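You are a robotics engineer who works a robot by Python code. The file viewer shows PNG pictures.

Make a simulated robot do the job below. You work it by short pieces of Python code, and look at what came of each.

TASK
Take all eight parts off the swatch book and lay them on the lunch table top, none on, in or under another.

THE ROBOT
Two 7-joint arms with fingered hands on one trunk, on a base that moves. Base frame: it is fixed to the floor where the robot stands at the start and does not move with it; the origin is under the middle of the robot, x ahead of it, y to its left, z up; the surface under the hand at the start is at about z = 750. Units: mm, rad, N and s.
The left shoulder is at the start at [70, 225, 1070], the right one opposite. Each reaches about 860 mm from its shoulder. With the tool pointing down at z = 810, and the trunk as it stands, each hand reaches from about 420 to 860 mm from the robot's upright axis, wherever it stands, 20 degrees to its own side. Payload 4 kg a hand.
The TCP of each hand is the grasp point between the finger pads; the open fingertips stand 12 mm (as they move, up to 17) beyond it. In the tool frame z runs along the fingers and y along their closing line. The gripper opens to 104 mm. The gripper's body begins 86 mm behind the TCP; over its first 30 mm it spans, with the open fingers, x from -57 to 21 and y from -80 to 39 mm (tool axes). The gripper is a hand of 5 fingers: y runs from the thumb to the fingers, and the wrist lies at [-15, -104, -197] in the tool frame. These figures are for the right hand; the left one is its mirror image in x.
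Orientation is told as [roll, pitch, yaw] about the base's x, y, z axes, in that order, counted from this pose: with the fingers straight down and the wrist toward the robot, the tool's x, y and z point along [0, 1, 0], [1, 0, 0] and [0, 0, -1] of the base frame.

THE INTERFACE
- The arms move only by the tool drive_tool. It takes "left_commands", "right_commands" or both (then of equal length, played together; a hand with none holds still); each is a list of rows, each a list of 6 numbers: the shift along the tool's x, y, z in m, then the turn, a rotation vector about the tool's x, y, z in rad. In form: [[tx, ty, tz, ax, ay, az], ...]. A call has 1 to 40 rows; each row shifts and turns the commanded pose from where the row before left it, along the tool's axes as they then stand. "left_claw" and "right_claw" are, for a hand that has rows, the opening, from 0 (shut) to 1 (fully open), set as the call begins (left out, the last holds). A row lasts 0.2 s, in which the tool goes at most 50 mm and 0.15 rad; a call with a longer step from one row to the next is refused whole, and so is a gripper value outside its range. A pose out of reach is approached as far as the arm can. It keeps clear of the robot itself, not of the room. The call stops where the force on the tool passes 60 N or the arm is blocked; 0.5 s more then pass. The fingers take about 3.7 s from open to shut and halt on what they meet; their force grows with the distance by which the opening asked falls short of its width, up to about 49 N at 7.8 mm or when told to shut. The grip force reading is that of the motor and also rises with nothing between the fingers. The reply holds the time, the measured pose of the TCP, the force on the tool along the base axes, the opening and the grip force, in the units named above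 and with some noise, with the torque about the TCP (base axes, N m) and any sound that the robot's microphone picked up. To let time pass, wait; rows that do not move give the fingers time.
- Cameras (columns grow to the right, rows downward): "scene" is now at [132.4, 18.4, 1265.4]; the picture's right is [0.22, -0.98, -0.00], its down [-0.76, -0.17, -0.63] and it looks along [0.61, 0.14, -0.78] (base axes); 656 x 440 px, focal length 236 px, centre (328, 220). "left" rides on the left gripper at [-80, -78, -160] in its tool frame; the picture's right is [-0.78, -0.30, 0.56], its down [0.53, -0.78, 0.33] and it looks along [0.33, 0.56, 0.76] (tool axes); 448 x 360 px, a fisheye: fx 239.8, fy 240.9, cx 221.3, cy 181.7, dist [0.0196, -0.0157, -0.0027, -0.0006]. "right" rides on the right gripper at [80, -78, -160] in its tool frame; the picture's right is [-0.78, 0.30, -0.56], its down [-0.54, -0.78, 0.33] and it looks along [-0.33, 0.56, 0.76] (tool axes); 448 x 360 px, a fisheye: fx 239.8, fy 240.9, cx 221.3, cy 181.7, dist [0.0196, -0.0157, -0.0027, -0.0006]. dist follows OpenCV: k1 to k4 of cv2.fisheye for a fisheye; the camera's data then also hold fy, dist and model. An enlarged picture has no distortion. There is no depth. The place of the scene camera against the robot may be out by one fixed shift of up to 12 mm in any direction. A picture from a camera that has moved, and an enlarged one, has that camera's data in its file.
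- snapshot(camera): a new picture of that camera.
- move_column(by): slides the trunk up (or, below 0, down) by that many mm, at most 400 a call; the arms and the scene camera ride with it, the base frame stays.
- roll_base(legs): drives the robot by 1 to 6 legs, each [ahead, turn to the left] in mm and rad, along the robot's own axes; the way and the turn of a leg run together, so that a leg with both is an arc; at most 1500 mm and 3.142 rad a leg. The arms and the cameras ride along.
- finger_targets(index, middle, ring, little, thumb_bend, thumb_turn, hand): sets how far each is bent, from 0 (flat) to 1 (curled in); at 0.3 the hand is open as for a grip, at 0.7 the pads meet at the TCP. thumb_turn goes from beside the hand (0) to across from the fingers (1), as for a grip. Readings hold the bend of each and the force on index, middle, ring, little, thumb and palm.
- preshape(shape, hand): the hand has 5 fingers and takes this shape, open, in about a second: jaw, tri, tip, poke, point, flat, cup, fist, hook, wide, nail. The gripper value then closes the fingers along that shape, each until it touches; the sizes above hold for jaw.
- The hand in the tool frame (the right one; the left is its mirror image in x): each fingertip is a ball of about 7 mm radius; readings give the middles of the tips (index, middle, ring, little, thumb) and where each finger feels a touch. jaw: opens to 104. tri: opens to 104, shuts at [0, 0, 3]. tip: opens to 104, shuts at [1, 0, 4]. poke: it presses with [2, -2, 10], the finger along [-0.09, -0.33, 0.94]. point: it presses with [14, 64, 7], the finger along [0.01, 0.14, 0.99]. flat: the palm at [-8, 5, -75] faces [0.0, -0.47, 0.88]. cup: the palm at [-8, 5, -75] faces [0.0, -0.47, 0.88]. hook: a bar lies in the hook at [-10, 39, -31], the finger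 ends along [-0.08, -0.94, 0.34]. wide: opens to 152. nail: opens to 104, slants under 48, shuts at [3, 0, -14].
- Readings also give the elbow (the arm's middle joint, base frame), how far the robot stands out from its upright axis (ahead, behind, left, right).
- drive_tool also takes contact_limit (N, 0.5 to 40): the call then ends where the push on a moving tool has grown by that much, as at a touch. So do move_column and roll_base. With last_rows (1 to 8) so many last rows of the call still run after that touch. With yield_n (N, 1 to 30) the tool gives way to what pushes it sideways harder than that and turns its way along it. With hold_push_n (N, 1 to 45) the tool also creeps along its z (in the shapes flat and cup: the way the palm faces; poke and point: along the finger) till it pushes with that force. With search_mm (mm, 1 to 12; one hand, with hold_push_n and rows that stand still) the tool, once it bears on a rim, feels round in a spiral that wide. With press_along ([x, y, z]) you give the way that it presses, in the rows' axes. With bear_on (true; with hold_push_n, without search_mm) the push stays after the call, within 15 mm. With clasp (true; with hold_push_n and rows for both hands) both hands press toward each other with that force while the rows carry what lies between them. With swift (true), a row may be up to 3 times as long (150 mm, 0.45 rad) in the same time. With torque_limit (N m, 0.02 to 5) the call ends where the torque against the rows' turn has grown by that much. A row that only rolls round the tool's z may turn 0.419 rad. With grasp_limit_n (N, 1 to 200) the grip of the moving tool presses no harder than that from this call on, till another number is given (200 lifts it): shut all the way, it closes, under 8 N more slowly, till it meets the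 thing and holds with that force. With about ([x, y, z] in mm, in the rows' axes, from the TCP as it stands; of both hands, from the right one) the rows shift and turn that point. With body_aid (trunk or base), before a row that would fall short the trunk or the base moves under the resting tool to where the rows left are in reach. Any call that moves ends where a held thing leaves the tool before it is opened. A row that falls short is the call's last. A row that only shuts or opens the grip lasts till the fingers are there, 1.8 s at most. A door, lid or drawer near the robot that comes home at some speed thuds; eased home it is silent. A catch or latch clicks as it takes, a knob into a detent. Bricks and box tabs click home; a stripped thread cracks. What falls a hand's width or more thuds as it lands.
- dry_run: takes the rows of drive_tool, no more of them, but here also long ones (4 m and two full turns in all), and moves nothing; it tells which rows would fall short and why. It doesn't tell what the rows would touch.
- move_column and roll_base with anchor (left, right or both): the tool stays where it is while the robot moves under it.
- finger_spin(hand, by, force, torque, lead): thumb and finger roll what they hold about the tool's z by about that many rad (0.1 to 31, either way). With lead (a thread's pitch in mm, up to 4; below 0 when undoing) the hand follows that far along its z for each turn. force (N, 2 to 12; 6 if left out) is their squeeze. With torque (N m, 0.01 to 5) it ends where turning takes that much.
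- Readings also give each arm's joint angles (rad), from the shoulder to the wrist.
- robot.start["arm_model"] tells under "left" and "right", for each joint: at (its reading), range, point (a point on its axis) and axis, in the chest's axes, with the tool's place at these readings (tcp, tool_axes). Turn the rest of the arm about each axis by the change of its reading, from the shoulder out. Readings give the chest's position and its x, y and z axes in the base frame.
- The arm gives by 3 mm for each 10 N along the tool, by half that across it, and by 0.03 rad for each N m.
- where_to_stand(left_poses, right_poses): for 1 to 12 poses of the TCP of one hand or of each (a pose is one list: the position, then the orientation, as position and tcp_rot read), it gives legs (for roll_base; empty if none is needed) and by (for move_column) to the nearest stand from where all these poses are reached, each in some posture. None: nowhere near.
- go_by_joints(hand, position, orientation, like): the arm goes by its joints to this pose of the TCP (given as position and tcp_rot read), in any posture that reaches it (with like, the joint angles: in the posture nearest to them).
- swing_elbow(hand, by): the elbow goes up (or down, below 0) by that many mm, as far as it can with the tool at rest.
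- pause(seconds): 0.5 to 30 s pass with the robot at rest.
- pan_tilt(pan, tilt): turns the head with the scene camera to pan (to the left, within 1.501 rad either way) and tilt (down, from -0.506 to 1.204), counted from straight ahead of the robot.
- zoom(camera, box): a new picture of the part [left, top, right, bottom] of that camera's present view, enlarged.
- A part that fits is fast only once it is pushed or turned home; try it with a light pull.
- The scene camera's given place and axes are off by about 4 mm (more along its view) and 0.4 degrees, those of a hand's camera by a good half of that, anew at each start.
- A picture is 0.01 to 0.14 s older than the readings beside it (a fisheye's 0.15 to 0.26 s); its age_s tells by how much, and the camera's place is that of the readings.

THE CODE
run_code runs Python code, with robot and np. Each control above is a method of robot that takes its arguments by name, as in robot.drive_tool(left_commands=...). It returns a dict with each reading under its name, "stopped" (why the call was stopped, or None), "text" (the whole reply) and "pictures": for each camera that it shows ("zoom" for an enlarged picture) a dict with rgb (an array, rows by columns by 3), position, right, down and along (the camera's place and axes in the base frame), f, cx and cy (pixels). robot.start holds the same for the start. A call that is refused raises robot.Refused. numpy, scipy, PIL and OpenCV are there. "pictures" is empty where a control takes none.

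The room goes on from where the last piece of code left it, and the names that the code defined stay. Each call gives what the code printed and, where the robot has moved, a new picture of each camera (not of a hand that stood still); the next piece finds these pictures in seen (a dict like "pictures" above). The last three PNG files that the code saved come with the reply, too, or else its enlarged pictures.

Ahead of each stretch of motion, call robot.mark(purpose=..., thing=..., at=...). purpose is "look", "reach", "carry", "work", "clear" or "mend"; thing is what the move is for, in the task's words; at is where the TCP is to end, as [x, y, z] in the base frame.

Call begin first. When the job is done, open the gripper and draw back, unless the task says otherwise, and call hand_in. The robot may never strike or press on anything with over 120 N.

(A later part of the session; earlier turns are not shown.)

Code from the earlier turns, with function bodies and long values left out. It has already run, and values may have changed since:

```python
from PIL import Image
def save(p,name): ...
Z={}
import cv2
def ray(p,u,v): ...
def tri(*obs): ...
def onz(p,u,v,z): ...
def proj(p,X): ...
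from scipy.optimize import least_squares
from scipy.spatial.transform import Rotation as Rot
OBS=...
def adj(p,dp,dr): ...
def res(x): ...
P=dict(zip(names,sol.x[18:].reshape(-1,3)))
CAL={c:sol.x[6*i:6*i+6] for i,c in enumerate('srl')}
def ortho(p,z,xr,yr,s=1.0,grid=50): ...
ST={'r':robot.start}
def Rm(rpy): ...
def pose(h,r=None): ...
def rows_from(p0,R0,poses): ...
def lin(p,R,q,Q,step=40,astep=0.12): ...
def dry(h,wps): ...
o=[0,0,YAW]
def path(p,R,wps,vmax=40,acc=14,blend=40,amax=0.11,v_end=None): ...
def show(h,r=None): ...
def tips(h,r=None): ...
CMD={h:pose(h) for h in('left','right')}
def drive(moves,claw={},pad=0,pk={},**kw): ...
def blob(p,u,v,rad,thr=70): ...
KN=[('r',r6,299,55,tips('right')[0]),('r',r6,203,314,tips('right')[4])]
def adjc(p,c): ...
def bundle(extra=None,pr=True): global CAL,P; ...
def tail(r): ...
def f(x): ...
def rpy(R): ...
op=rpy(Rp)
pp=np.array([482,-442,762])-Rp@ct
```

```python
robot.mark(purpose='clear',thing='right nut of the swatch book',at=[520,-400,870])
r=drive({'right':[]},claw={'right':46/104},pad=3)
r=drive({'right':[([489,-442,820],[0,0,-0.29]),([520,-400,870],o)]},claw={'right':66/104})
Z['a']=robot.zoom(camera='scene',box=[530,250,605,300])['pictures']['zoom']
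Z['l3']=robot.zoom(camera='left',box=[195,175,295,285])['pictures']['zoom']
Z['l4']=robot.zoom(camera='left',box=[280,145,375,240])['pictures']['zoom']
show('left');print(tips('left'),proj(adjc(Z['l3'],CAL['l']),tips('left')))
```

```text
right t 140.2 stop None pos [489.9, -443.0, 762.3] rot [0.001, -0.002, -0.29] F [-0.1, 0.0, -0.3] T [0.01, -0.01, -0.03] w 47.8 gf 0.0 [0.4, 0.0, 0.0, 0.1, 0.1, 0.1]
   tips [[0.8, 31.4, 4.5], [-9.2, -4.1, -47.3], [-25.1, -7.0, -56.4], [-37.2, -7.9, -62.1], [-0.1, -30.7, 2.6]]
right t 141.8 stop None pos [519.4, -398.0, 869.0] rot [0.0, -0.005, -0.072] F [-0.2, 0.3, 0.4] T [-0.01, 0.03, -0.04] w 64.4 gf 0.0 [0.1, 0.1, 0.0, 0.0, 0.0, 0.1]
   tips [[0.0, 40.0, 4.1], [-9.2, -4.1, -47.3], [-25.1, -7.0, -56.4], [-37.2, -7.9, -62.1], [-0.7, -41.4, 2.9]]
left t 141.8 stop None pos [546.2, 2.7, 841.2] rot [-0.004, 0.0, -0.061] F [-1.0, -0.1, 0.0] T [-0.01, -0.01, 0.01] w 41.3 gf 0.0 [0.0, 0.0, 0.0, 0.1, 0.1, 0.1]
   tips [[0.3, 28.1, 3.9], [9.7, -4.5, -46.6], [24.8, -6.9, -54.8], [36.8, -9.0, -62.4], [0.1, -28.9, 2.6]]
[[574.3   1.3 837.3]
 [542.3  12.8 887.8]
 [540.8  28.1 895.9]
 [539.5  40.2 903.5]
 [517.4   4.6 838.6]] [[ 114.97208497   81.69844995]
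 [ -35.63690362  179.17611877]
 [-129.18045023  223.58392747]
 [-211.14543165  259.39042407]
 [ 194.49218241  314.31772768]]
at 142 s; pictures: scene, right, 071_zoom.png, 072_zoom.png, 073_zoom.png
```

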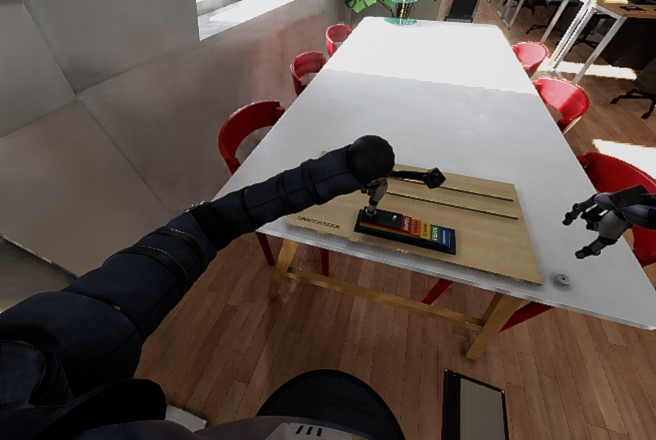

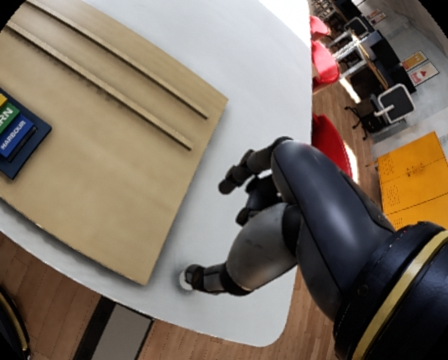

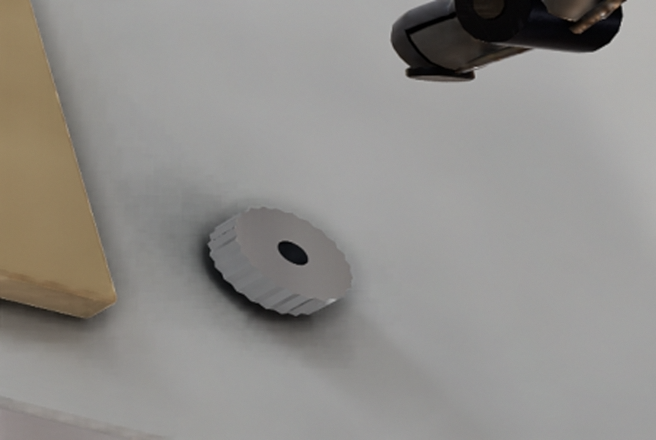

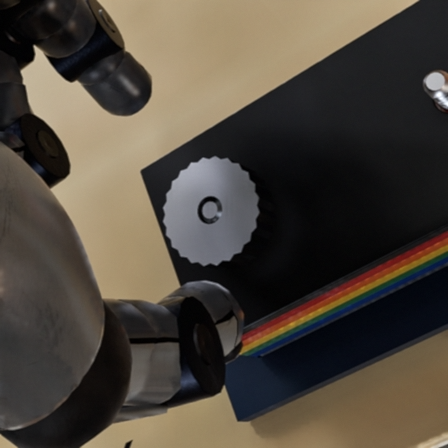

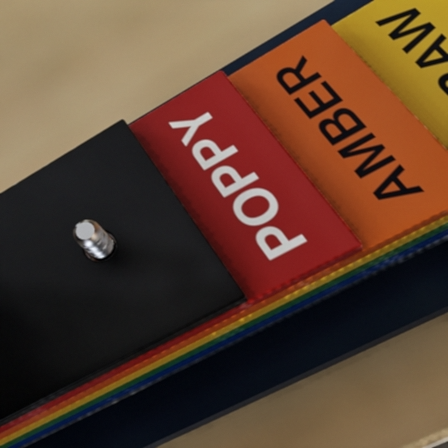

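```python
l3,l4=Z['l3'],Z['l4']
e3,c3=blob(l3,211,211,60,50);print(e3)
OBS['nutL'].append(('l',l3,*e3[0]));OBS['covFL'].append(('l',l3,140,171));OBS['nestNL'].append(('l',l3,237,417))
OBS['covFR'].append(('l',l4,123,120));OBS['covNR'].append(('l',l4,246,295));OBS['redFR'].append(('l',l4,221,70));OBS['redNR'].append(('l',l4,362,245));OBS['ambFR'].append(('l',l4,323,19))
KN+=[('l',l3,121,86,tips('left')[0]),('l',l3,205,317,tips('left')[4])]
bundle()
q=adjc(l3,CAL['l']);print(onz(q,*e3[0],812.5),proj(q,tips('left')[[0,4]]))
U=P['bluFR']+P['bluNR']-P['covFL']-P['covNL'];U[2]=0;U/=np.linalg.norm(U);V=np.array([-U[1],U[0],0]);print(U,V)
for n in P:
    if n[:3] not in('brd','rai'):d=P[n]-P['nutL'];print(n,round(d@U,1),round(d@V,1),round(P[n][2],1))
```

```text
((210.30169677734375, 210.54476928710938), (93.46904754638672, 108.34078216552734), 13.69347095489502)
[[-1.9571 -5.461  12.0855 -0.0005 -0.0025 -0.0076]
 [ 0.2177 -1.4216 -2.2327 -0.0056  0.0098 -0.0067]
 [-1.6902 -0.2694  0.6327 -0.0104  0.0048 -0.0028]] 6.081794962836682 0.8174554558499979
nutL [546.    3.7 813.5]
nutR [542.4 -56.  813.9]
covFL [571.9  21.8 800.8]
covNL [522.8  24.7 800.6]
covFR [565.8 -77.5 801.8]
covNR [517.2 -75.  801.1]
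redFR [ 565.1 -101.6  796.3]
redNR [515.  -98.4 797.7]
ambFR [ 563.3 -125.2  792.1]
ambNR [ 514.4 -122.5  791.1]
yelFR [ 561.7 -149.5  787.7]
yelNR [ 512.2 -146.6  787.1]
grnFR [ 560.3 -173.7  782.4]
grnNR [ 510.6 -170.5  782.3]
bluFR [ 559.  -197.8  777.7]
bluNR [ 509.  -194.3  778. ]
nestFR [ 571.  -215.8  770.9]
nestNR [ 494.9 -210.7  771.6]
nestFL [585.5  33.8 770.2]
nestNL [510.2  38.3 768. ]
brdFL [837.1 203.2 759.5]
brdNL [499.7 226.  756.2]
rail2L [763.4 188.9 767.8]
rail1L [692.6 192.4 768.4]
rail2R [ 733.8 -395.1  765.2]
rail1R [ 660.6 -387.5  770.3]
[546.39010076   3.72162031 812.5       ] [[120.92734735  84.09162882]
 [202.10338849 316.61317075]]
[-0.06066789 -0.99815801  0.        ] [ 0.99815801 -0.06066789  0.        ]
nutL 0.0 0.0 813.5
nutR 59.8 0.1 813.9
covFL -19.7 24.8 800.8
covNL -19.6 -24.4 800.6
covFR 79.8 24.7 801.8
covNR 80.3 -23.9 801.1
redFR 103.9 25.4 796.3
redNR 103.8 -24.7 797.7
ambFR 127.6 25.1 792.1
ambNR 127.9 -23.8 791.1
yelFR 151.9 25.0 787.7
yelNR 152.0 -24.6 787.1
grnFR 176.2 25.1 782.4
grnNR 176.0 -24.8 782.3
bluFR 200.3 25.3 777.7
bluNR 199.8 -24.9 778.0
nestFR 217.5 38.3 770.9
nestNR 217.1 -38.0 771.6
nestFL -32.5 37.6 770.2
nestNL -32.4 -37.8 768.0
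at 142 s; pictures: none, as the robot has not moved
```

```python
robot.mark(purpose='reach',thing='left nut of the swatch book',at=[546.4,3.7,812])
r=drive({'left':[([546.6,3.9,811.0],o)]},pk=dict(vmax=12,acc=5),contact_limit=4,grasp_limit_n=8)
print(tips('left'))
if not r['stopped']:
    robot.mark(purpose='work',thing='left nut of the swatch book',at=[546.4,3.7,817])
    r=robot.finger_spin(hand='left',by=-31,lead=-0.8,force=6);ST['r']=r;show('left');tail(r)
Z['b']=robot.zoom(camera='left',box=[195,185,270,265])['pictures']['zoom']
Z['a']=robot.zoom(camera='scene',box=[340,185,410,232])['pictures']['zoom']
```

```text
left t 143.5 stop None pos [547.5, 3.5, 810.8] rot [-0.004, 0.0, -0.061] F [0.7, -0.3, 0.3] T [-0.01, 0.0, 0.01] w 41.3 gf 0.1 [0.0, 0.0, 0.1, 0.1, 0.0, 0.1]
   tips [[0.3, 28.1, 3.9], [9.7, -4.5, -46.6], [24.8, -6.9, -54.8], [36.8, -9.0, -62.4], [0.1, -28.9, 2.6]]
[[575.6   2.1 806.9]
 [543.6  13.6 857.4]
 [542.1  28.9 865.5]
 [540.8  41.  873.1]
 [518.7   5.4 808.2]]
left t 206.0 stop None pos [547.0, 4.1, 813.9] rot [-0.022, -0.011, 0.111] F [0.3, -1.1, 1.2] T [-0.02, 0.0, 0.02] w 32.8 gf 0.0 [0.0, 0.0, 0.1, 0.0, 0.1, 0.0]
   tips [[0.0, 24.4, 4.7], [9.1, -4.0, -47.6], [24.8, -6.7, -56.5], [37.0, -7.3, -62.3], [0.0, -26.6, 3.2]]
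head pan, tilt: [0.222, 0.894]
fingers rolled: -12.758
strokes: 5 | head:
at 206 s; pictures: scene, left, 077_zoom.png, 078_zoom.png
```

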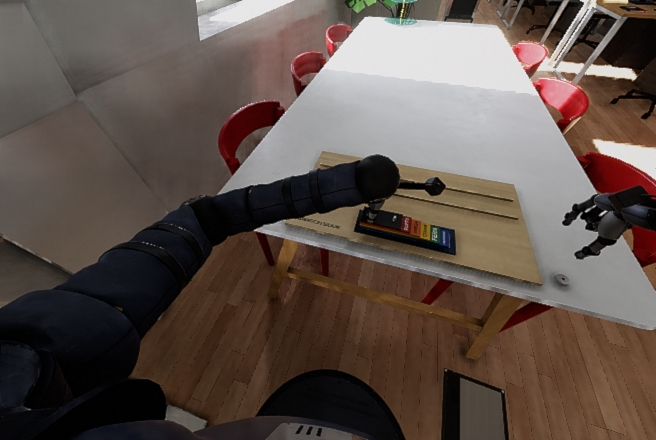

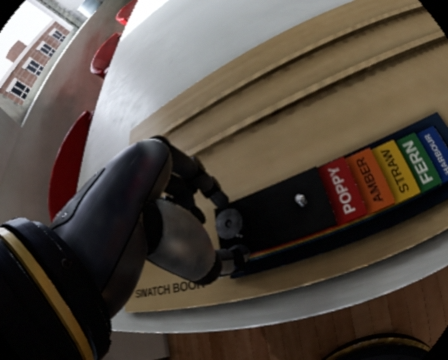

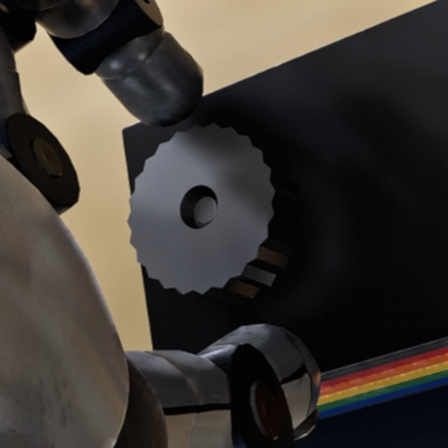

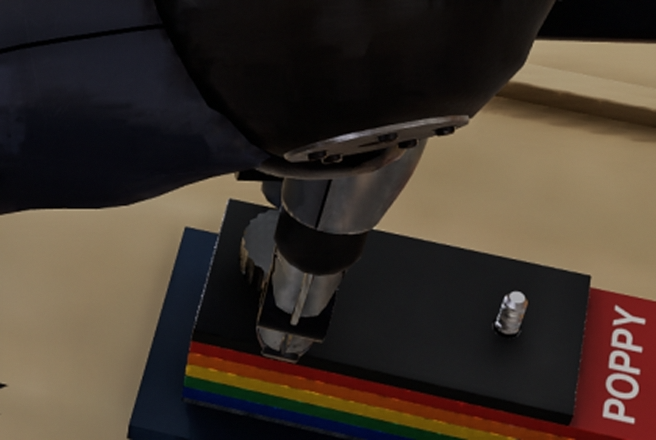

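```python
q=adjc(Z['b'],CAL['l'])
for z in(813,814.5,816):print(onz(q,200,208,z))
print(onz(q,123,130,800.5),tips('left')[[0,4]],proj(q,tips('left')[[0,4]]))
qs=adjc(Z['a'],CAL['s']);print(onz(qs,516,298,813),onz(qs,230,199,800.8),onz(qs,591,275,800.8))
```

```text
[547.79824999   4.61600709 813.        ]
[547.15067178   3.85138528 814.5       ]
[546.50309358   3.08676347 816.        ]
[572.43910463  22.20943042 800.5       ] [[571.3   6.7 809.5]
 [520.6   1.1 810.4]] [[169.53079242  85.32097515]
 [271.63384894 379.91453445]]
[542.04044589 -55.39511662 813.        ] [571.05401513  22.45219045 800.8       ] [565.79858704 -76.99385289 800.8       ]
at 206 s; pictures: none, as the robot has not moved
```

```python
r=robot.finger_spin(hand='left',by=-18.85,lead=-0.8,force=6);ST['r']=r;show('left');tail(r)
Z['b']=robot.zoom(camera='left',box=[195,185,270,265])['pictures']['zoom']
Z['a']=robot.zoom(camera='scene',box=[340,185,410,232])['pictures']['zoom']
```

```text
left t 275.2 stop it has come off its thread and is still held pos [549.8, 6.2, 824.2] rot [-0.023, 0.011, 1.695] F [-0.5, -0.1, -0.8] T [0.02, 0.03, 0.02] w 19.6 gf 5.9 [6.0, 0.0, 0.0, 0.0, 5.9, 0.1]
   tips [[-0.9, 17.4, 4.1], [7.7, -2.6, -58.5], [24.9, -4.2, -64.7], [37.1, -5.4, -70.9], [0.2, -18.8, 2.7]]
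head pan, tilt: [0.222, 0.894]
fingers rolled: -17.279
strokes: 7
stopped: it has come off its thread and is still held | head:
at 275 s; pictures: scene, left, 081_zoom.png, 082_zoom.png
```

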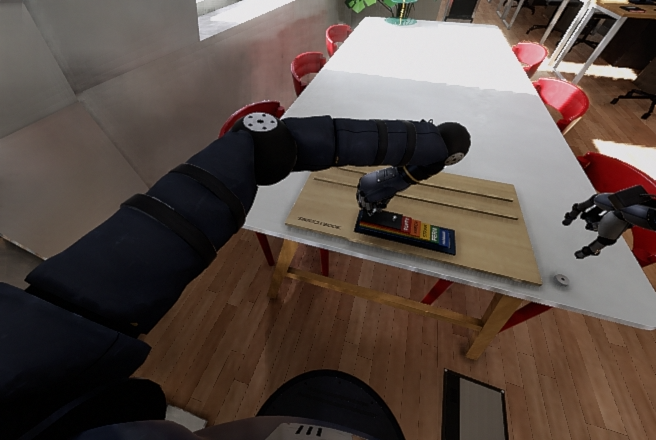

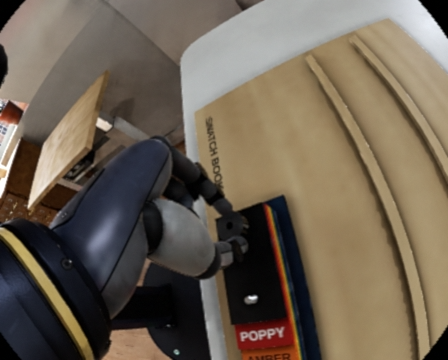

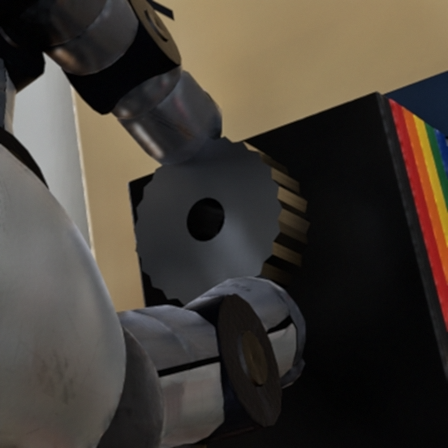

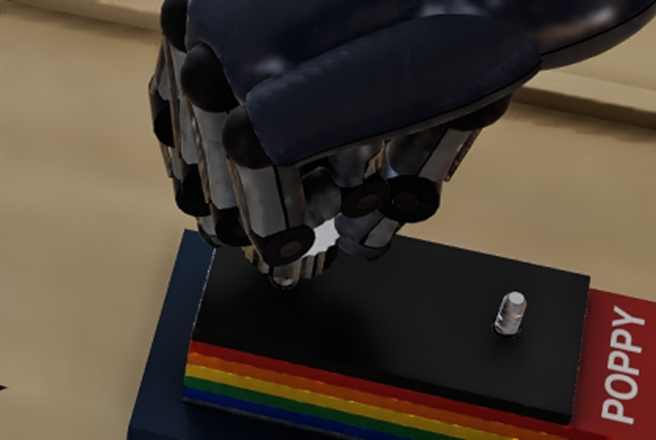

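```python
CMD['left']=pose('left');o1=ST['r']['left_tcp_rot'];print(ST['r']['left_joint angles'])
print(dry('left',[([549.8,6.2,850],o1),([760,262,840],[0,0,0.1]),([760,262,760],[0,0,0.1]),([760,262,840],[0,0,0.1]),([545,-26,840],o),([545,-26,800],o),([545,-26,840],o),([775,365,840],o),([775,365,760],o)]))
robot.mark(purpose='carry',thing='left nut of the swatch book',at=[760,262,762])
r=drive({'left':[([549.8,6.2,840],o1)]},pk=dict(vmax=8,acc=4),contact_limit=5,grasp_limit_n=8)
Z['b']=robot.zoom(camera='left',box=[195,185,270,265])['pictures']['zoom']
Z['a']=robot.zoom(camera='scene',box=[340,185,410,232])['pictures']['zoom']
```

```text
[1.559, -0.101, -1.735, 1.045, 1.424, -2.023, 2.808]
every row is in reach
left fingertips at the last pose, as now bent (base frame): [[790.0, 362.0, 756.0], [771.0, 373.0, 819.0], [771.0, 390.0, 825.0], [770.0, 402.0, 831.0], [754.0, 366.0, 757.0]]
left t 276.6 stop None pos [548.9, 5.7, 840.8] rot [-0.023, 0.011, 1.695] F [0.4, 0.5, -0.3] T [0.01, 0.02, -0.01] w 19.3 gf 8.0 [7.9, 0.0, 0.0, 0.0, 7.8, 0.0]
   tips [[-0.1, 16.6, 3.8], [7.7, -2.6, -58.5], [24.9, -4.2, -64.7], [37.1, -5.4, -70.9], [-0.6, -18.1, 2.3]]
at 277 s; pictures: scene, left, 086_zoom.png, 087_zoom.png
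```

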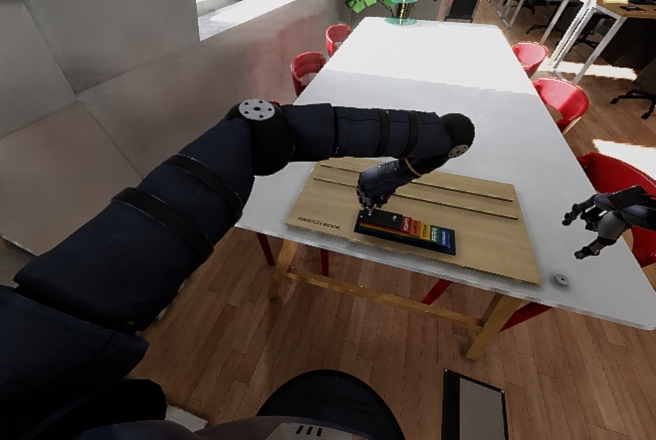

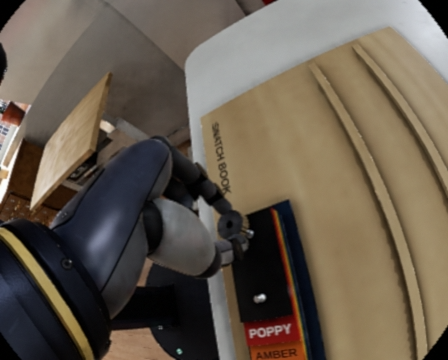

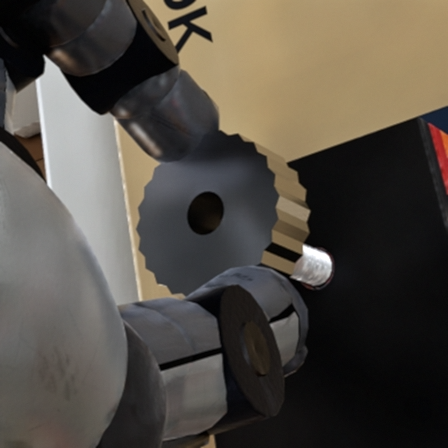

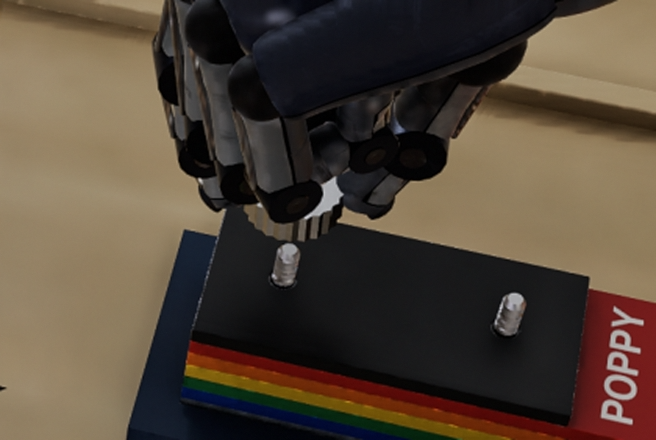

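```python
o2=[0,0,0.1]
robot.mark(purpose='carry',thing='left nut of the swatch book',at=[765,258,761])
r=drive({'left':[([600,60,856],[0,0,1.3]),([760,255,825],[0,0,0.2]),([765,258,772],o2)]},pk=dict(amax=0.13))
if not r['stopped']:
    r=drive({'left':[([765,258,757],o2)]},pk=dict(vmax=2,acc=3),contact_limit=3)
print(tips('left'))
Z['b']=robot.zoom(camera='left',box=[195,185,270,265])['pictures']['zoom']
```

```text
left t 280.1 stop None pos [763.9, 257.3, 770.7] rot [-0.003, -0.002, 0.101] F [0.1, -0.5, -0.6] T [-0.02, -0.04, -0.02] w 18.9 gf 7.9 [8.4, 0.1, 0.0, 0.1, 8.4, 0.0]
   tips [[-0.1, 16.6, 3.8], [7.7, -2.6, -58.5], [24.9, -4.2, -64.7], [37.1, -5.4, -70.9], [-0.4, -17.6, 2.7]]
left t 281.9 stop stopped in row 7 (left hand): the force on the tool changed by as much as was asked; the commanded pose now lies on the row's line, as far along as the tool got pos [764.1, 257.1, 765.1] rot [-0.003, -0.002, 0.105] F [-0.2, 0.2, 1.6] T [0.0, 0.02, 0.0] w 19.2 gf 7.9 [8.7, 0.1, 0.0, 0.0, 8.6, 0.1]
   tips [[-0.1, 16.6, 3.8], [7.7, -2.6, -58.5], [24.9, -4.2, -64.7], [37.1, -5.4, -70.9], [-0.4, -17.6, 2.7]]
[[780.6 258.7 761.3]
 [760.6 264.6 823.6]
 [757.2 281.6 829.7]
 [754.7 293.6 835.9]
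 [746.6 254.9 762.4]]
at 282 s; pictures: scene, left, 091_zoom.png
```

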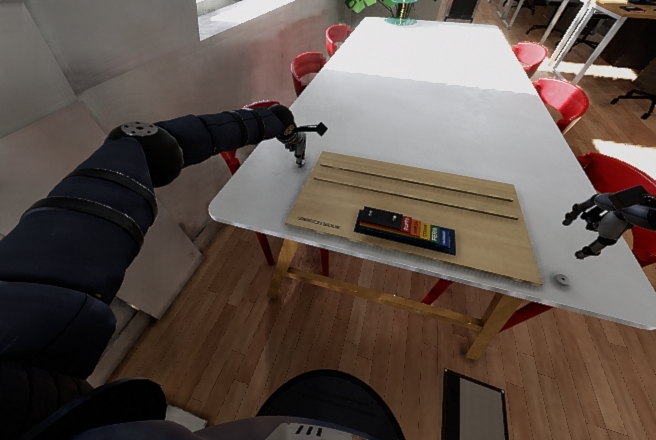

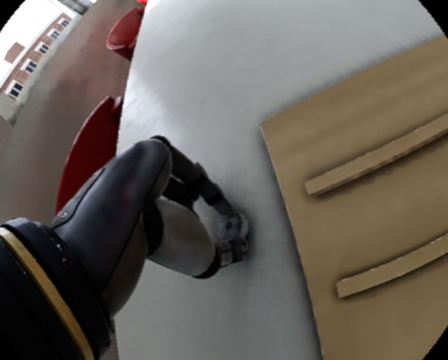

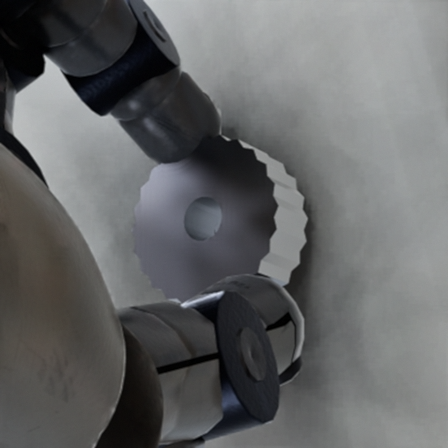

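```python
O=np.array([546.2,3.7,0]);YAW=-0.061;o=[0,0,YAW]
def bk(u,v,z):return O+U*u+V*v+np.array([0,0,z])
def L3(a):return [float(round(x,1)) for x in a]
robot.mark(purpose='clear',thing='left nut of the swatch book',at=[760,255,800])
r=drive({'left':[]},claw={'left':46/104},pad=3)
r=drive({'left':[([762,256,800],o2)]})
robot.mark(purpose='reach',thing='black cover of the swatch book',at=L3(bk(30,0,803)))
r=robot.preshape(shape='tri',hand='left');ST['r']=r;show('left')
r=drive({'left':[(bk(10,10,865),o),(bk(30,0,825),o)]},claw={'left':62/104})
print(tips('left'))
Z['b']=robot.zoom(camera='left',box=[175,155,305,295])['pictures']['zoom']
Z['a']=robot.zoom(camera='scene',box=[345,185,425,238])['pictures']['zoom']
```

```text
left t 283.8 stop None pos [764.9, 256.6, 763.5] rot [-0.003, -0.002, 0.105] F [0.2, 0.7, 0.0] T [-0.04, 0.01, -0.01] w 45.1 gf 0.1 [0.0, 0.2, 0.0, 0.1, 0.1, 0.0]
   tips [[0.1, 30.5, 3.8], [7.6, -4.0, -47.4], [24.9, -7.2, -56.2], [37.3, -8.6, -62.2], [-0.6, -31.0, 3.2]]
left t 284.9 stop None pos [761.3, 255.8, 797.9] rot [-0.002, -0.003, 0.095] F [0.3, -0.2, 0.0] T [0.02, 0.02, -0.01] w 45.1 gf 0.0 [0.0, 0.1, 0.1, 0.0, 0.0, 0.1]
   tips [[0.1, 30.5, 3.8], [7.6, -4.0, -47.4], [24.9, -7.2, -56.2], [37.3, -8.6, -62.2], [-0.6, -31.0, 3.2]]
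left t 285.8 stop None pos [761.2, 255.7, 797.4] rot [-0.001, -0.003, 0.095] F [0.3, -0.1, -0.4] T [0.03, -0.02, 0.01] w 93.8 gf 0.1 [0.1, 0.0, 0.0, 0.0, 0.0, 0.0]
   tips [[-7.9, 56.7, 3.3], [9.3, 51.9, 3.5], [24.9, -7.2, -56.2], [37.3, -8.6, -62.2], [0.1, -59.0, 1.7]]
left t 288.7 stop None pos [542.7, -25.1, 822.3] rot [0.002, 0.001, -0.067] F [0.2, -0.8, 0.8] T [0.0, 0.01, -0.02] w 61.1 gf 0.1 [0.0, 0.0, 0.1, 0.0, 0.1, 0.1]
   tips [[-7.9, 38.4, 4.0], [8.6, 38.1, 3.9], [25.1, -6.7, -55.6], [36.3, -8.1, -61.3], [-0.1, -38.4, 2.9]]
[[580.5 -35.5 818.2]
 [581.3 -19.1 818.4]
 [537.7   0.3 878. ]
 [537.1  11.5 883.7]
 [504.4 -22.6 819.4]]
at 289 s; pictures: scene, left, 097_zoom.png, 098_zoom.png
```

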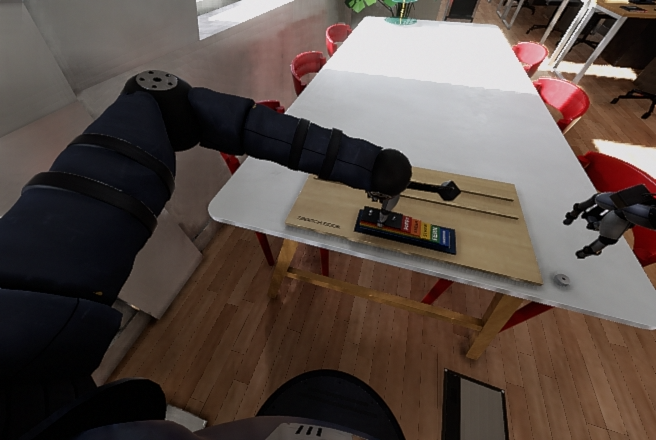

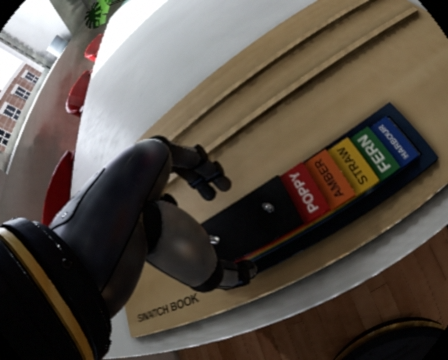

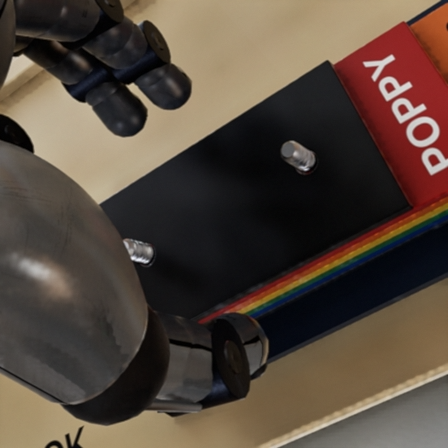

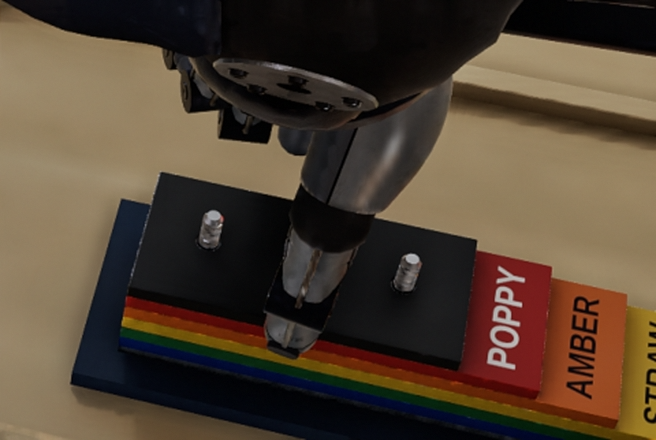

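```python
from scipy.ndimage import map_coordinates,gaussian_filter
ZT=801.0
LEN=[100,124,148,172,196,220];TOP=[ZT-5*i for i in range(6)]
def edges(k):
    E=[]
    for i in range(k,6):
        e=LEN[i]-20;z=TOP[i];s=-20 if i==k else LEN[i-1]-20+6
        E+=[((s,25,z),(e,25,z)),((e,25,z),(e,-25,z)),((-20,-25,z),(e,-25,z))]
    E.append(((-20,25,TOP[k]),(-20,-25,TOP[k])))
    return E
def samples(k,ds=3):
    S=[];T=[]
    for a,b in edges(k):
        a,b=bk(*a),bk(*b);L=np.linalg.norm(b-a)
        for t in np.arange(2,L-1.9,ds):S.append(a+(b-a)*t/L);T.append((b-a)/L)
    return np.array(S),np.array(T)
def xf(x,X,c):return (X-c)@Rot.from_rotvec(x[3:]).as_matrix().T+c+x[:3]
def fitbook(pics,k,c,x=None,out=None,rs=(3.0,1.6,1.0,0.8),prior=(5,0.012)):
    S,T=samples(k);x=np.zeros(6) if x is None else x
    ims=[gaussian_filter((p['rgb']/255.)**0.6,(0.8,0.8,0)) for p in pics]
    for rad in rs:
        M=[]
        for p,im in zip(pics,ims):
            X=xf(x,S,c);uv=proj(p,X);t=proj(p,xf(x,S+T,c))-uv;t/=np.linalg.norm(t,axis=1)[:,None];n=np.c_[-t[:,1],t[:,0]]
            sc_=p['f']/((X-p['position'])@p['along']);H,W=im.shape[:2];idx=[];pt=[]
            for i in range(len(S)):
                m=rad*sc_[i]+2
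                if not(m<uv[i,0]<W-m and m<uv[i,1]<H-m):continue
                d=np.arange(-rad*sc_[i],rad*sc_[i],0.25);q=uv[i]+d[:,None]*n[i]
                prof=np.mean([np.stack([map_coordinates(im[...,ch],[q[:,1]+j*t[i,1],q[:,0]+j*t[i,0]],order=1) for ch in range(3)],1) for j in(-2,0,2)],0)
                g=np.linalg.norm(gaussian_filter(prof,(2,0),order=(1,0),mode='nearest'),axis=1)*4;j=g.argmax()
                if g[j]>0.03 and 1<j<len(d)-2:idx.append(i);pt.append(q[j])
            if idx:M.append((p,np.array(idx),np.array(pt),n[idx],sc_[idx]))
        def f(x):return np.concatenate([((proj(p,xf(x,S[i],c))-q)*n).sum(1)/s/0.15 for p,i,q,n,s in M]+[x[:3]/prior[0],x[3:]/prior[1]])
        so=least_squares(f,x,loss='cauchy',x_scale=[1,1,1,.01,.01,.01]);x=so.x
    print('book shift',x[:3].round(2),'rot',x[3:].round(4),'n',len(so.fun),'inl',(abs(so.fun)<1.5).mean().round(2))
    if out:
        o_=[]
        for p in pics:
            im=cv2.resize(p['rgb'],None,fx=1.5,fy=1.5,interpolation=cv2.INTER_CUBIC)
            for u,v in proj(p,xf(x,S,c)):
                if abs(u)<2000 and abs(v)<2000:cv2.circle(im,(int(round((u+.5)*1.5-.5)),int(round((v+.5)*1.5-.5))),1,(0,255,255),-1)
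            o_.append(im)
        Image.fromarray(np.hstack(o_)).save(out)
    return x
def zm(cam,box):return adjc(robot.zoom(camera=cam,box=box)['pictures']['zoom'],CAL[cam[0]])
pl_=[adjc(Z['b'],CAL['l']),zm('left',[290,100,430,240])]
c=bk(30,0,801)
xl=fitbook(pl_,0,c,out='o1.png')
ps_=[zm('scene',[350,190,420,237]),zm('scene',[395,205,465,252])]
xs=fitbook(ps_,0,c,out='o2.png')
print(proj(pl_[0],tips('left')[[0,1,4]]))
```

```text
book shift [ 0.33 -0.02 -2.15] rot [-0.0108  0.0136 -0.0065] n 490 inl 0.75
book shift [ 1.53  0.83 -1.18] rot [-0.0126  0.0175 -0.0113] n 577 inl 0.82
[[169.74849344  84.18617898]
 [129.27491468 111.99884488]
 [236.14691455 338.0366808 ]]
at 289 s; pictures: o1.png, o2.png
```

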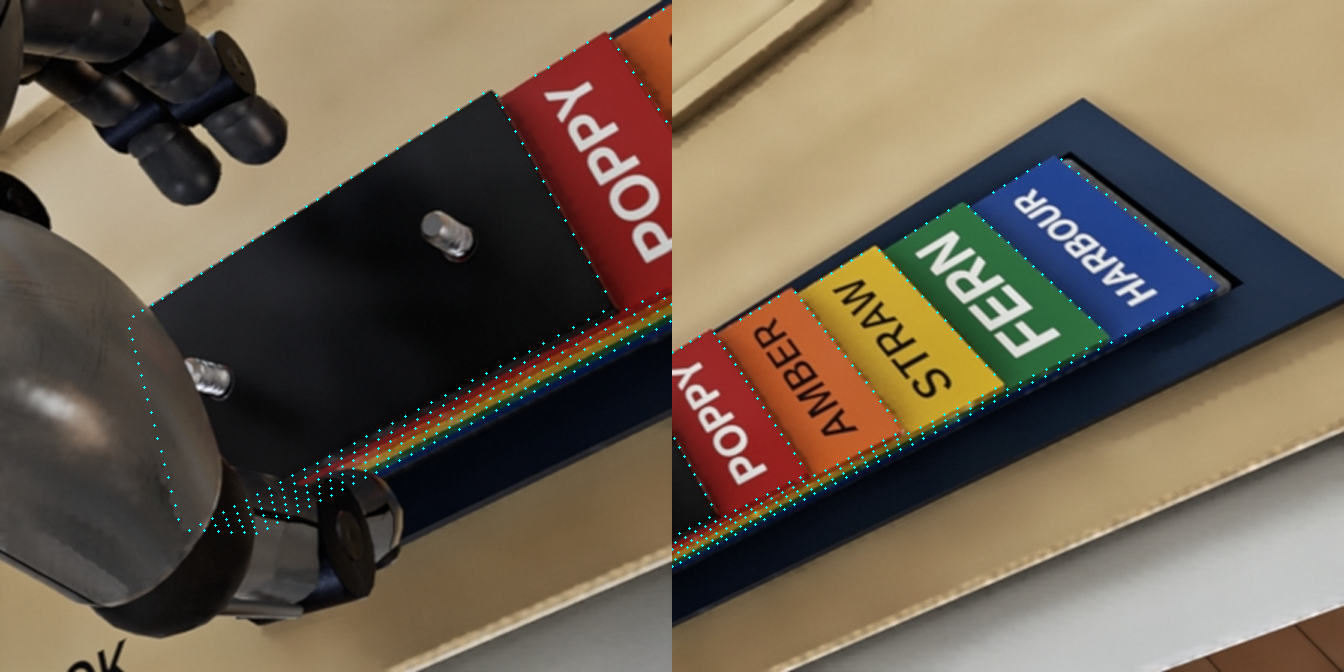

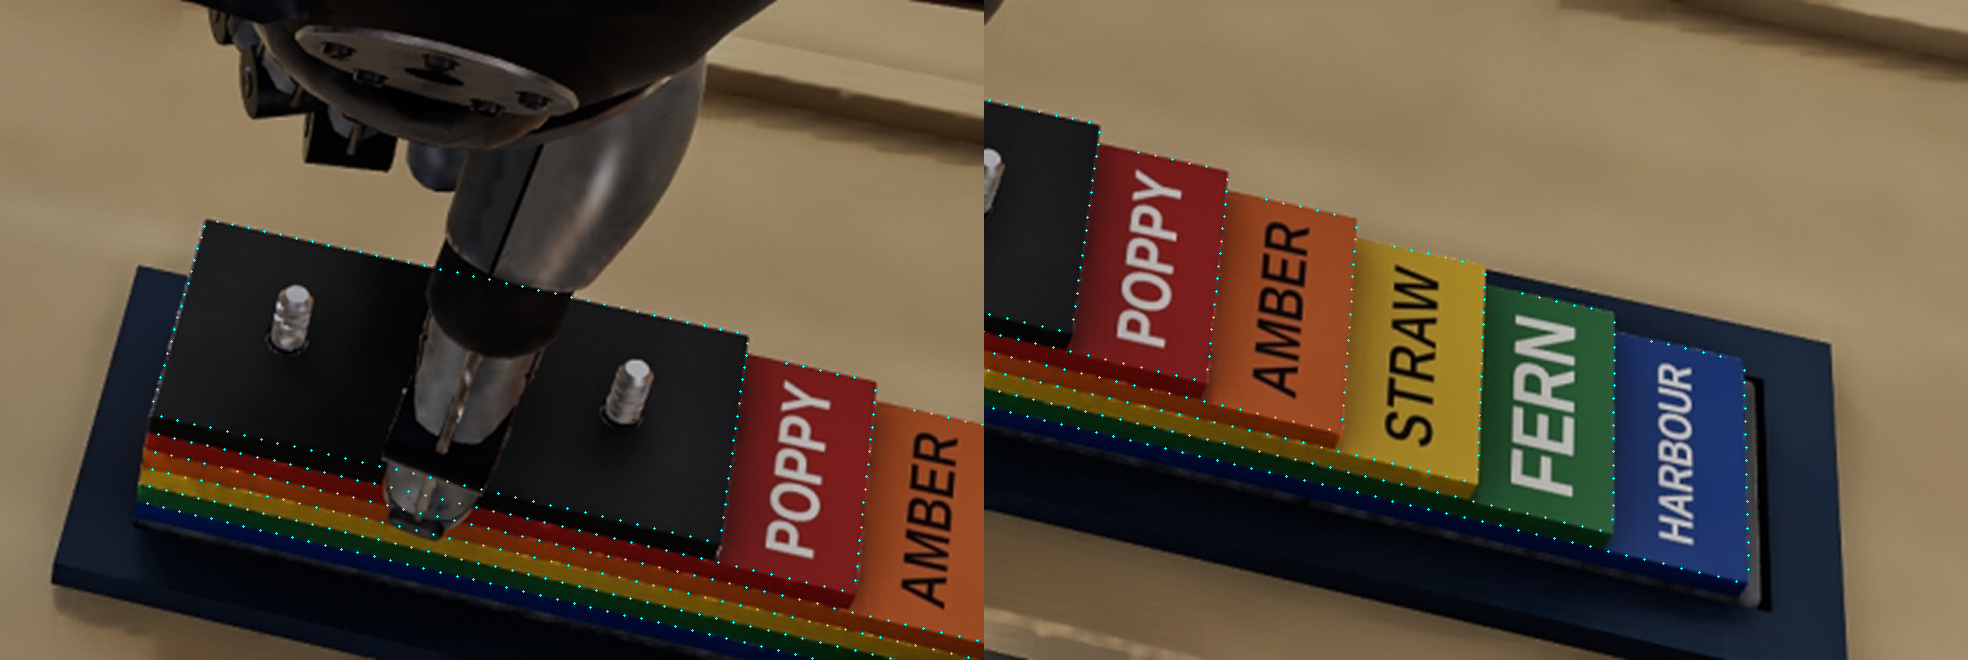

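```python
def ball_outline(p,X,rad):
    d=X-p['position'];d/=np.linalg.norm(d);a=np.cross(d,[0,0,1]);a/=np.linalg.norm(a);b=np.cross(d,a)
    t=np.linspace(0,2*np.pi,36,endpoint=False);return proj(p,X+rad*(np.cos(t)[:,None]*a+np.sin(t)[:,None]*b))
def ballview(p,X,rad,half=14,size=330):
    uv=proj(p,X)[0];s=p['f']/((X-p['position'])@p['along']);k=size/(2*half*s)
    M=np.array([[k,0,size/2-k*uv[0]],[0,k,size/2-k*uv[1]]])
    im=cv2.warpAffine(p['rgb'],M,(size,size),flags=cv2.INTER_CUBIC);im=np.clip((im/255.)**0.6*300,0,255).astype(np.uint8)
    for u,v in ball_outline(p,X,rad):cv2.circle(im,(int(round(k*u+M[0,2])),int(round(k*v+M[1,2]))),1,(0,255,255),-1)
    return im
la=zm('left',[185,160,245,215]);lb=zm('left',[215,245,275,300]);sa=zm('scene',[355,193,410,235])
def ballsheet(T,name='o1.png'):
    # T in the hand camera's world; map to the scene camera's world through the book
    Tb=(T-c-xl[:3])@Rot.from_rotvec(xl[3:]).as_matrix()+c;Ts=xf(xs,Tb,c)
    top=np.hstack([ballview(la,T[0],7),ballview(la,T[1],7),ballview(lb,T[2],7.5)])
    bot=np.hstack([ballview(sa,Ts[0],7),ballview(sa,Ts[1],7),ballview(sa,Ts[2],7.5)])
    Image.fromarray(np.vstack([top,bot])).save(name)
    print([(round((t-O)@U,1),round((t-O)@V,1),round(t[2]-ZT,1)) for t in Tb])
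T0=tips('left')[[0,1,4]];ballsheet(T0)
```

```text
[(np.float64(37.0), np.float64(36.1), np.float64(19.7)), (np.float64(20.6), np.float64(35.8), np.float64(20.1)), (np.float64(29.3), np.float64(-40.7), np.float64(20.0))]
at 289 s; pictures: o1.png
```

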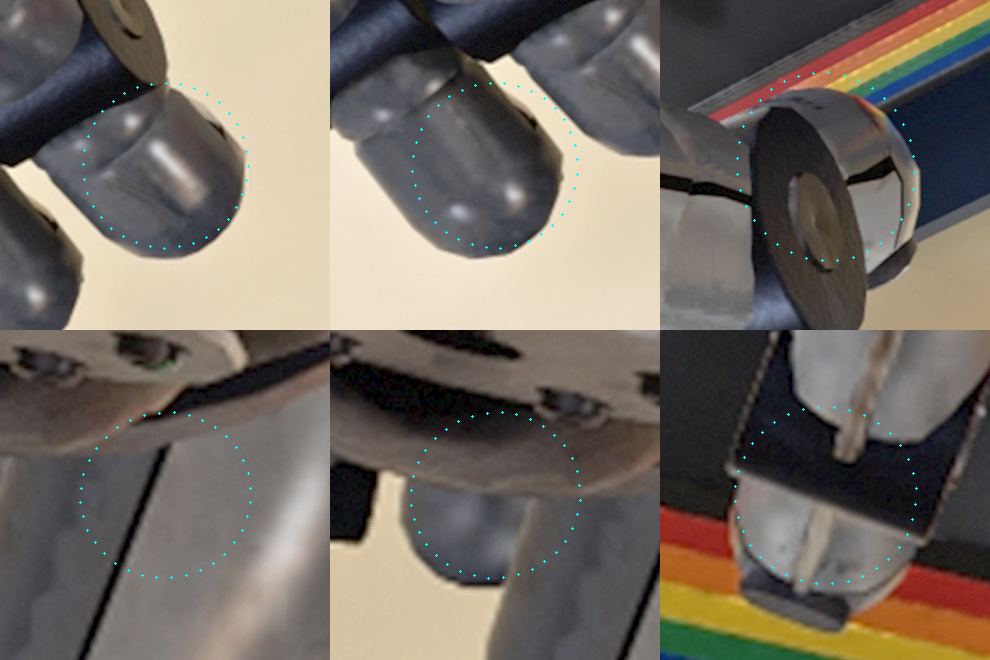

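```python
def rel(h,d,dr=(0,0,0)):
    p,R=CMD[h];return (p+np.array(d,float),rpy(R)+np.array(dr))
def inbook(T,x,c,k):
    Tb=(T-c-x[:3])@Rot.from_rotvec(x[3:]).as_matrix()+c
    return np.array([[(t-O)@U,(t-O)@V,t[2]-TOP[k]] for t in Tb]).round(1)
r=drive({'left':[rel('left',[2.8,-0.8,-8]),rel('left',[2.8,-0.8,-20.5])]},pk=dict(vmax=8,acc=4,blend=4),contact_limit=3)
pl_=[zm('left',[175,140,315,290]),zm('left',[295,85,440,230])]
xl=fitbook(pl_,0,c,x=xl,out='o1.png');print(inbook(tips('left')[[0,1,4]],xl,c,0))
la=zm('left',[185,160,245,215]);lb=zm('left',[215,245,275,300]);sa=zm('scene',[355,193,410,235])
ballsheet(tips('left')[[0,1,4]],'o2.png')
```

```text
left t 290.2 stop None pos [544.8, -25.3, 803.7] rot [0.002, 0.001, -0.067] F [0.7, 0.0, 0.0] T [-0.02, 0.04, 0.02] w 61.1 gf 0.1 [0.0, 0.0, 0.0, 0.0, 0.0, 0.0]
   tips [[-7.9, 38.4, 4.0], [8.6, 38.1, 3.9], [25.1, -6.7, -55.6], [36.3, -8.1, -61.3], [-0.1, -38.4, 2.9]]
book shift [ 1.12 -1.53 -1.97] rot [-0.0072  0.0106 -0.0063] n 480 inl 0.78
[[ 35.4  37.5   0.9]
 [ 19.   37.2   1.2]
 [ 27.7 -39.3   1.4]]
[(np.float64(35.4), np.float64(37.5), np.float64(0.9)), (np.float64(19.0), np.float64(37.2), np.float64(1.2)), (np.float64(27.7), np.float64(-39.3), np.float64(1.4))]
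at 290 s; pictures: scene, left, o1.png, o2.png
```

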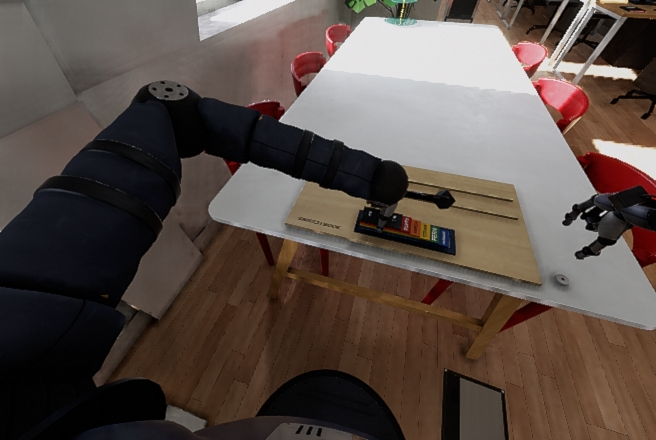

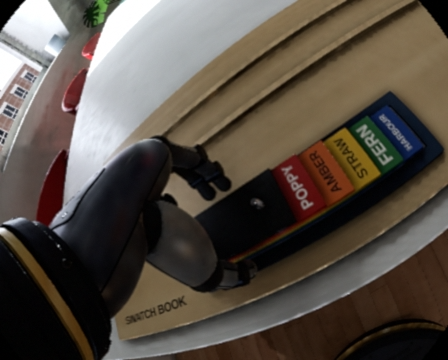

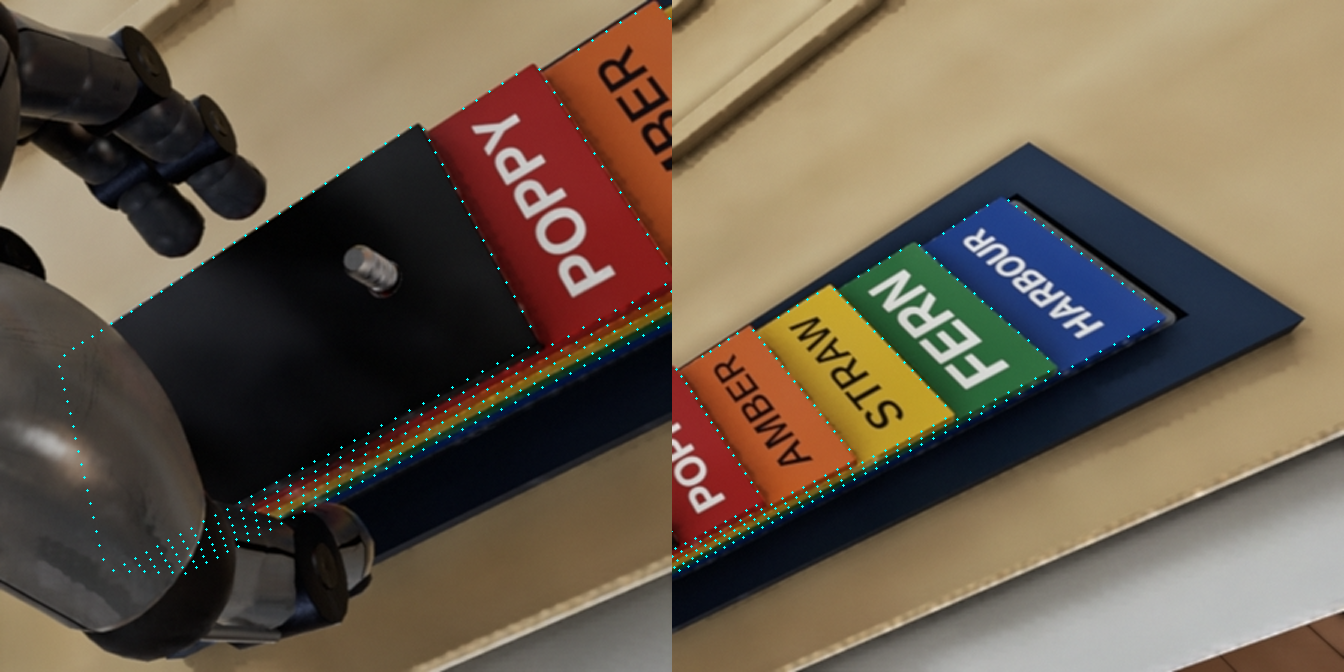

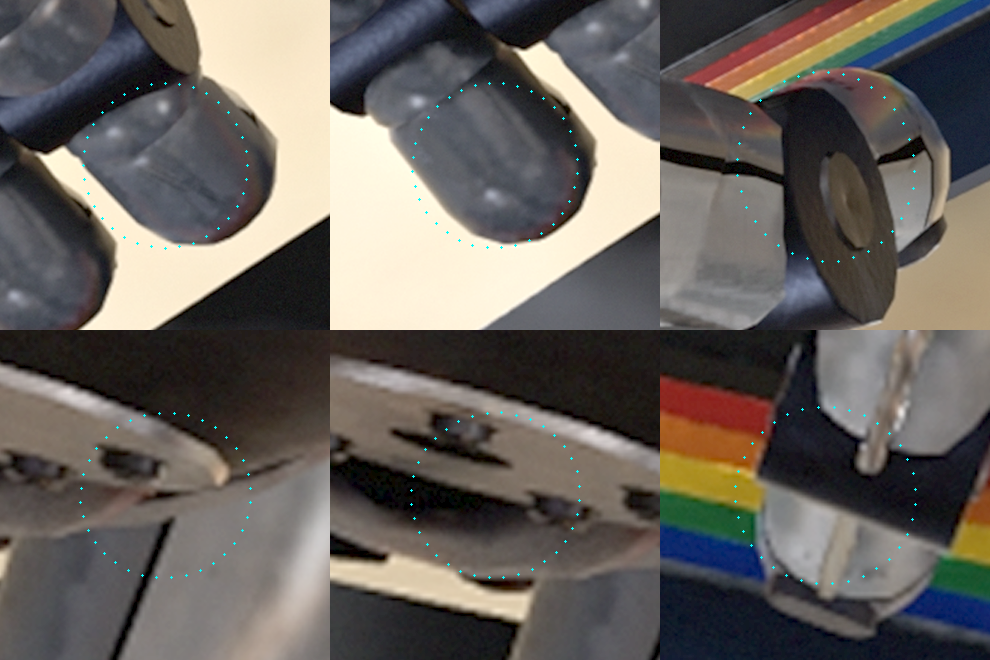

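```python
def camM(p):return np.stack([p['right'],p['down'],p['along']],1)
q=adjc(Z['b'],CAL['l']);Rt=Rm([0.002,0.001,-0.067]);pt=np.array([542.7,-25.1,822.3])-0.5*q['right']+1.0*q['down']
MOUNT={'left':(Rt.T@camM(q),Rt.T@(q['position']-pt))};print(MOUNT)
def toolpose(h,p):
    M,t=MOUNT[h];R=Rot.from_matrix(camM(p)@M.T).as_matrix();return p['position']-R@t,R
def ctips(h,p,ft=None):
    P_,R=toolpose(h,p);ft=np.array(ST['r'][h+'_fingertips'])[[0,1,4]] if ft is None else ft;return P_+ft@R.T
print(toolpose('left',la)[0],CMD['left'][0])
ballsheet(ctips('left',la),'o2.png')
```

```text
{'left': (array([[-0.77960777,  0.52957091,  0.33443571],
       [-0.29838558, -0.78345914,  0.54515005],
       [ 0.5506576 ,  0.32517614,  0.76880208]]), array([ -79.22419158,  -76.58353652, -163.67664507]))}
[545.09189135 -26.49467935 800.9192119 ] [547.17996323 -27.04474021 804.5       ]
[(np.float64(36.7), np.float64(37.9), np.float64(-1.7)), (np.float64(20.2), np.float64(37.6), np.float64(-1.4)), (np.float64(28.8), np.float64(-38.9), np.float64(-1.5))]
at 290 s; pictures: o2.png
```

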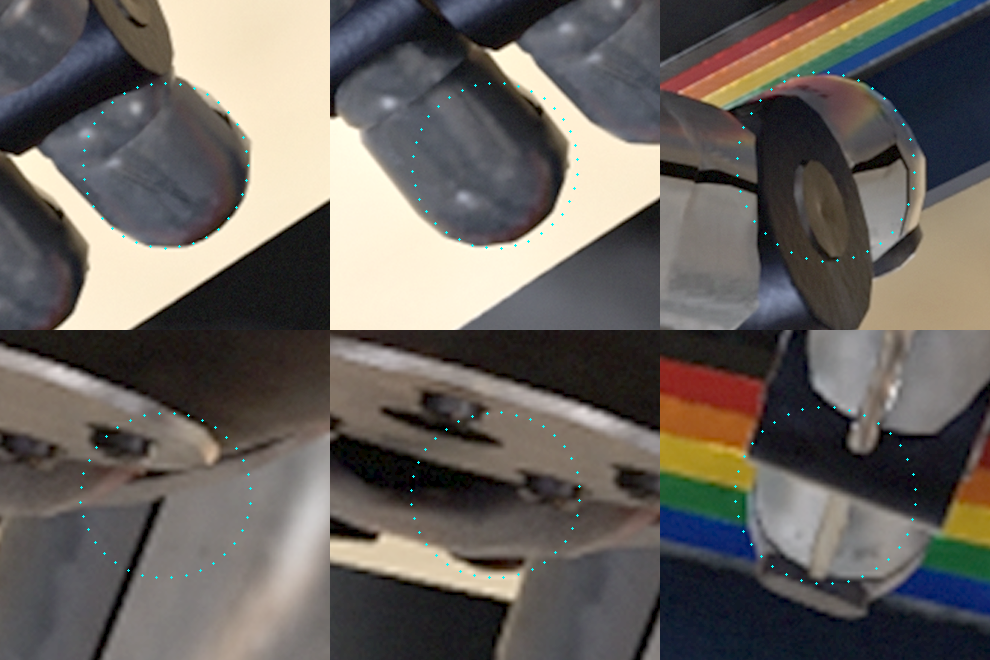

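```python
r=drive({'left':[]},claw={'left':0.0},pad=4,grasp_limit_n=5)
print(r['text'][:r['text'].find('right_position')])
a=zm('left',[175,140,315,290]);b=zm('scene',[350,190,420,237])
```

```text
left t 292.1 stop None pos [545.1, -25.3, 803.7] rot [0.001, 0.001, -0.067] F [0.9, -0.6, -0.5] T [0.0, -0.02, -0.01] w 47.0 gf 5.2 [2.6, 2.7, 0.0, 0.1, 4.0, 0.1]
   tips [[-9.3, 31.4, 3.8], [8.8, 30.4, 3.6], [24.8, -6.8, -61.9], [35.9, -8.3, -67.6], [0.4, -30.9, 3.3]]
time_s: 292.1
left_position: [545.1, -25.3, 803.7]
left_tcp_rot: [0.001, 0.001, -0.067]
left_ft_force: [0.9, -0.6, -0.5]
left_mean force: [0.69, -0.33, 0.13]
left_wrist_torque: [0.0, -0.02, -0.01]
left_grip_width: 47.0
left_finger_force: 5.2
left_shape: tri
left_bend: [0.52, 0.52, 1.0, 1.0, 0.52, 1.0]
left_finger forces: [2.6, 2.7, 0.0, 0.1, 4.0, 0.1]
left_fingertips: [[-9.3, 31.4, 3.8], [8.8, 30.4, 3.6], [24.8, -6.8, -61.9], [35.9, -8.3, -67.6], [0.4, -30.9, 3.3]]
left_touch: [[-8.3, 24.8, 4.7], [9.1, 25.3, 4.2], -, -, [-0.5, -25.1, 3.3]]
left_joint angles: [1.662, 0.25, -1.897, 1.744, 0.925, -1.223, 1.635]
left_elbow: [392.8, 288.3, 1095.5]
at 292 s; pictures: scene, left, 114_zoom.png, 115_zoom.png
```

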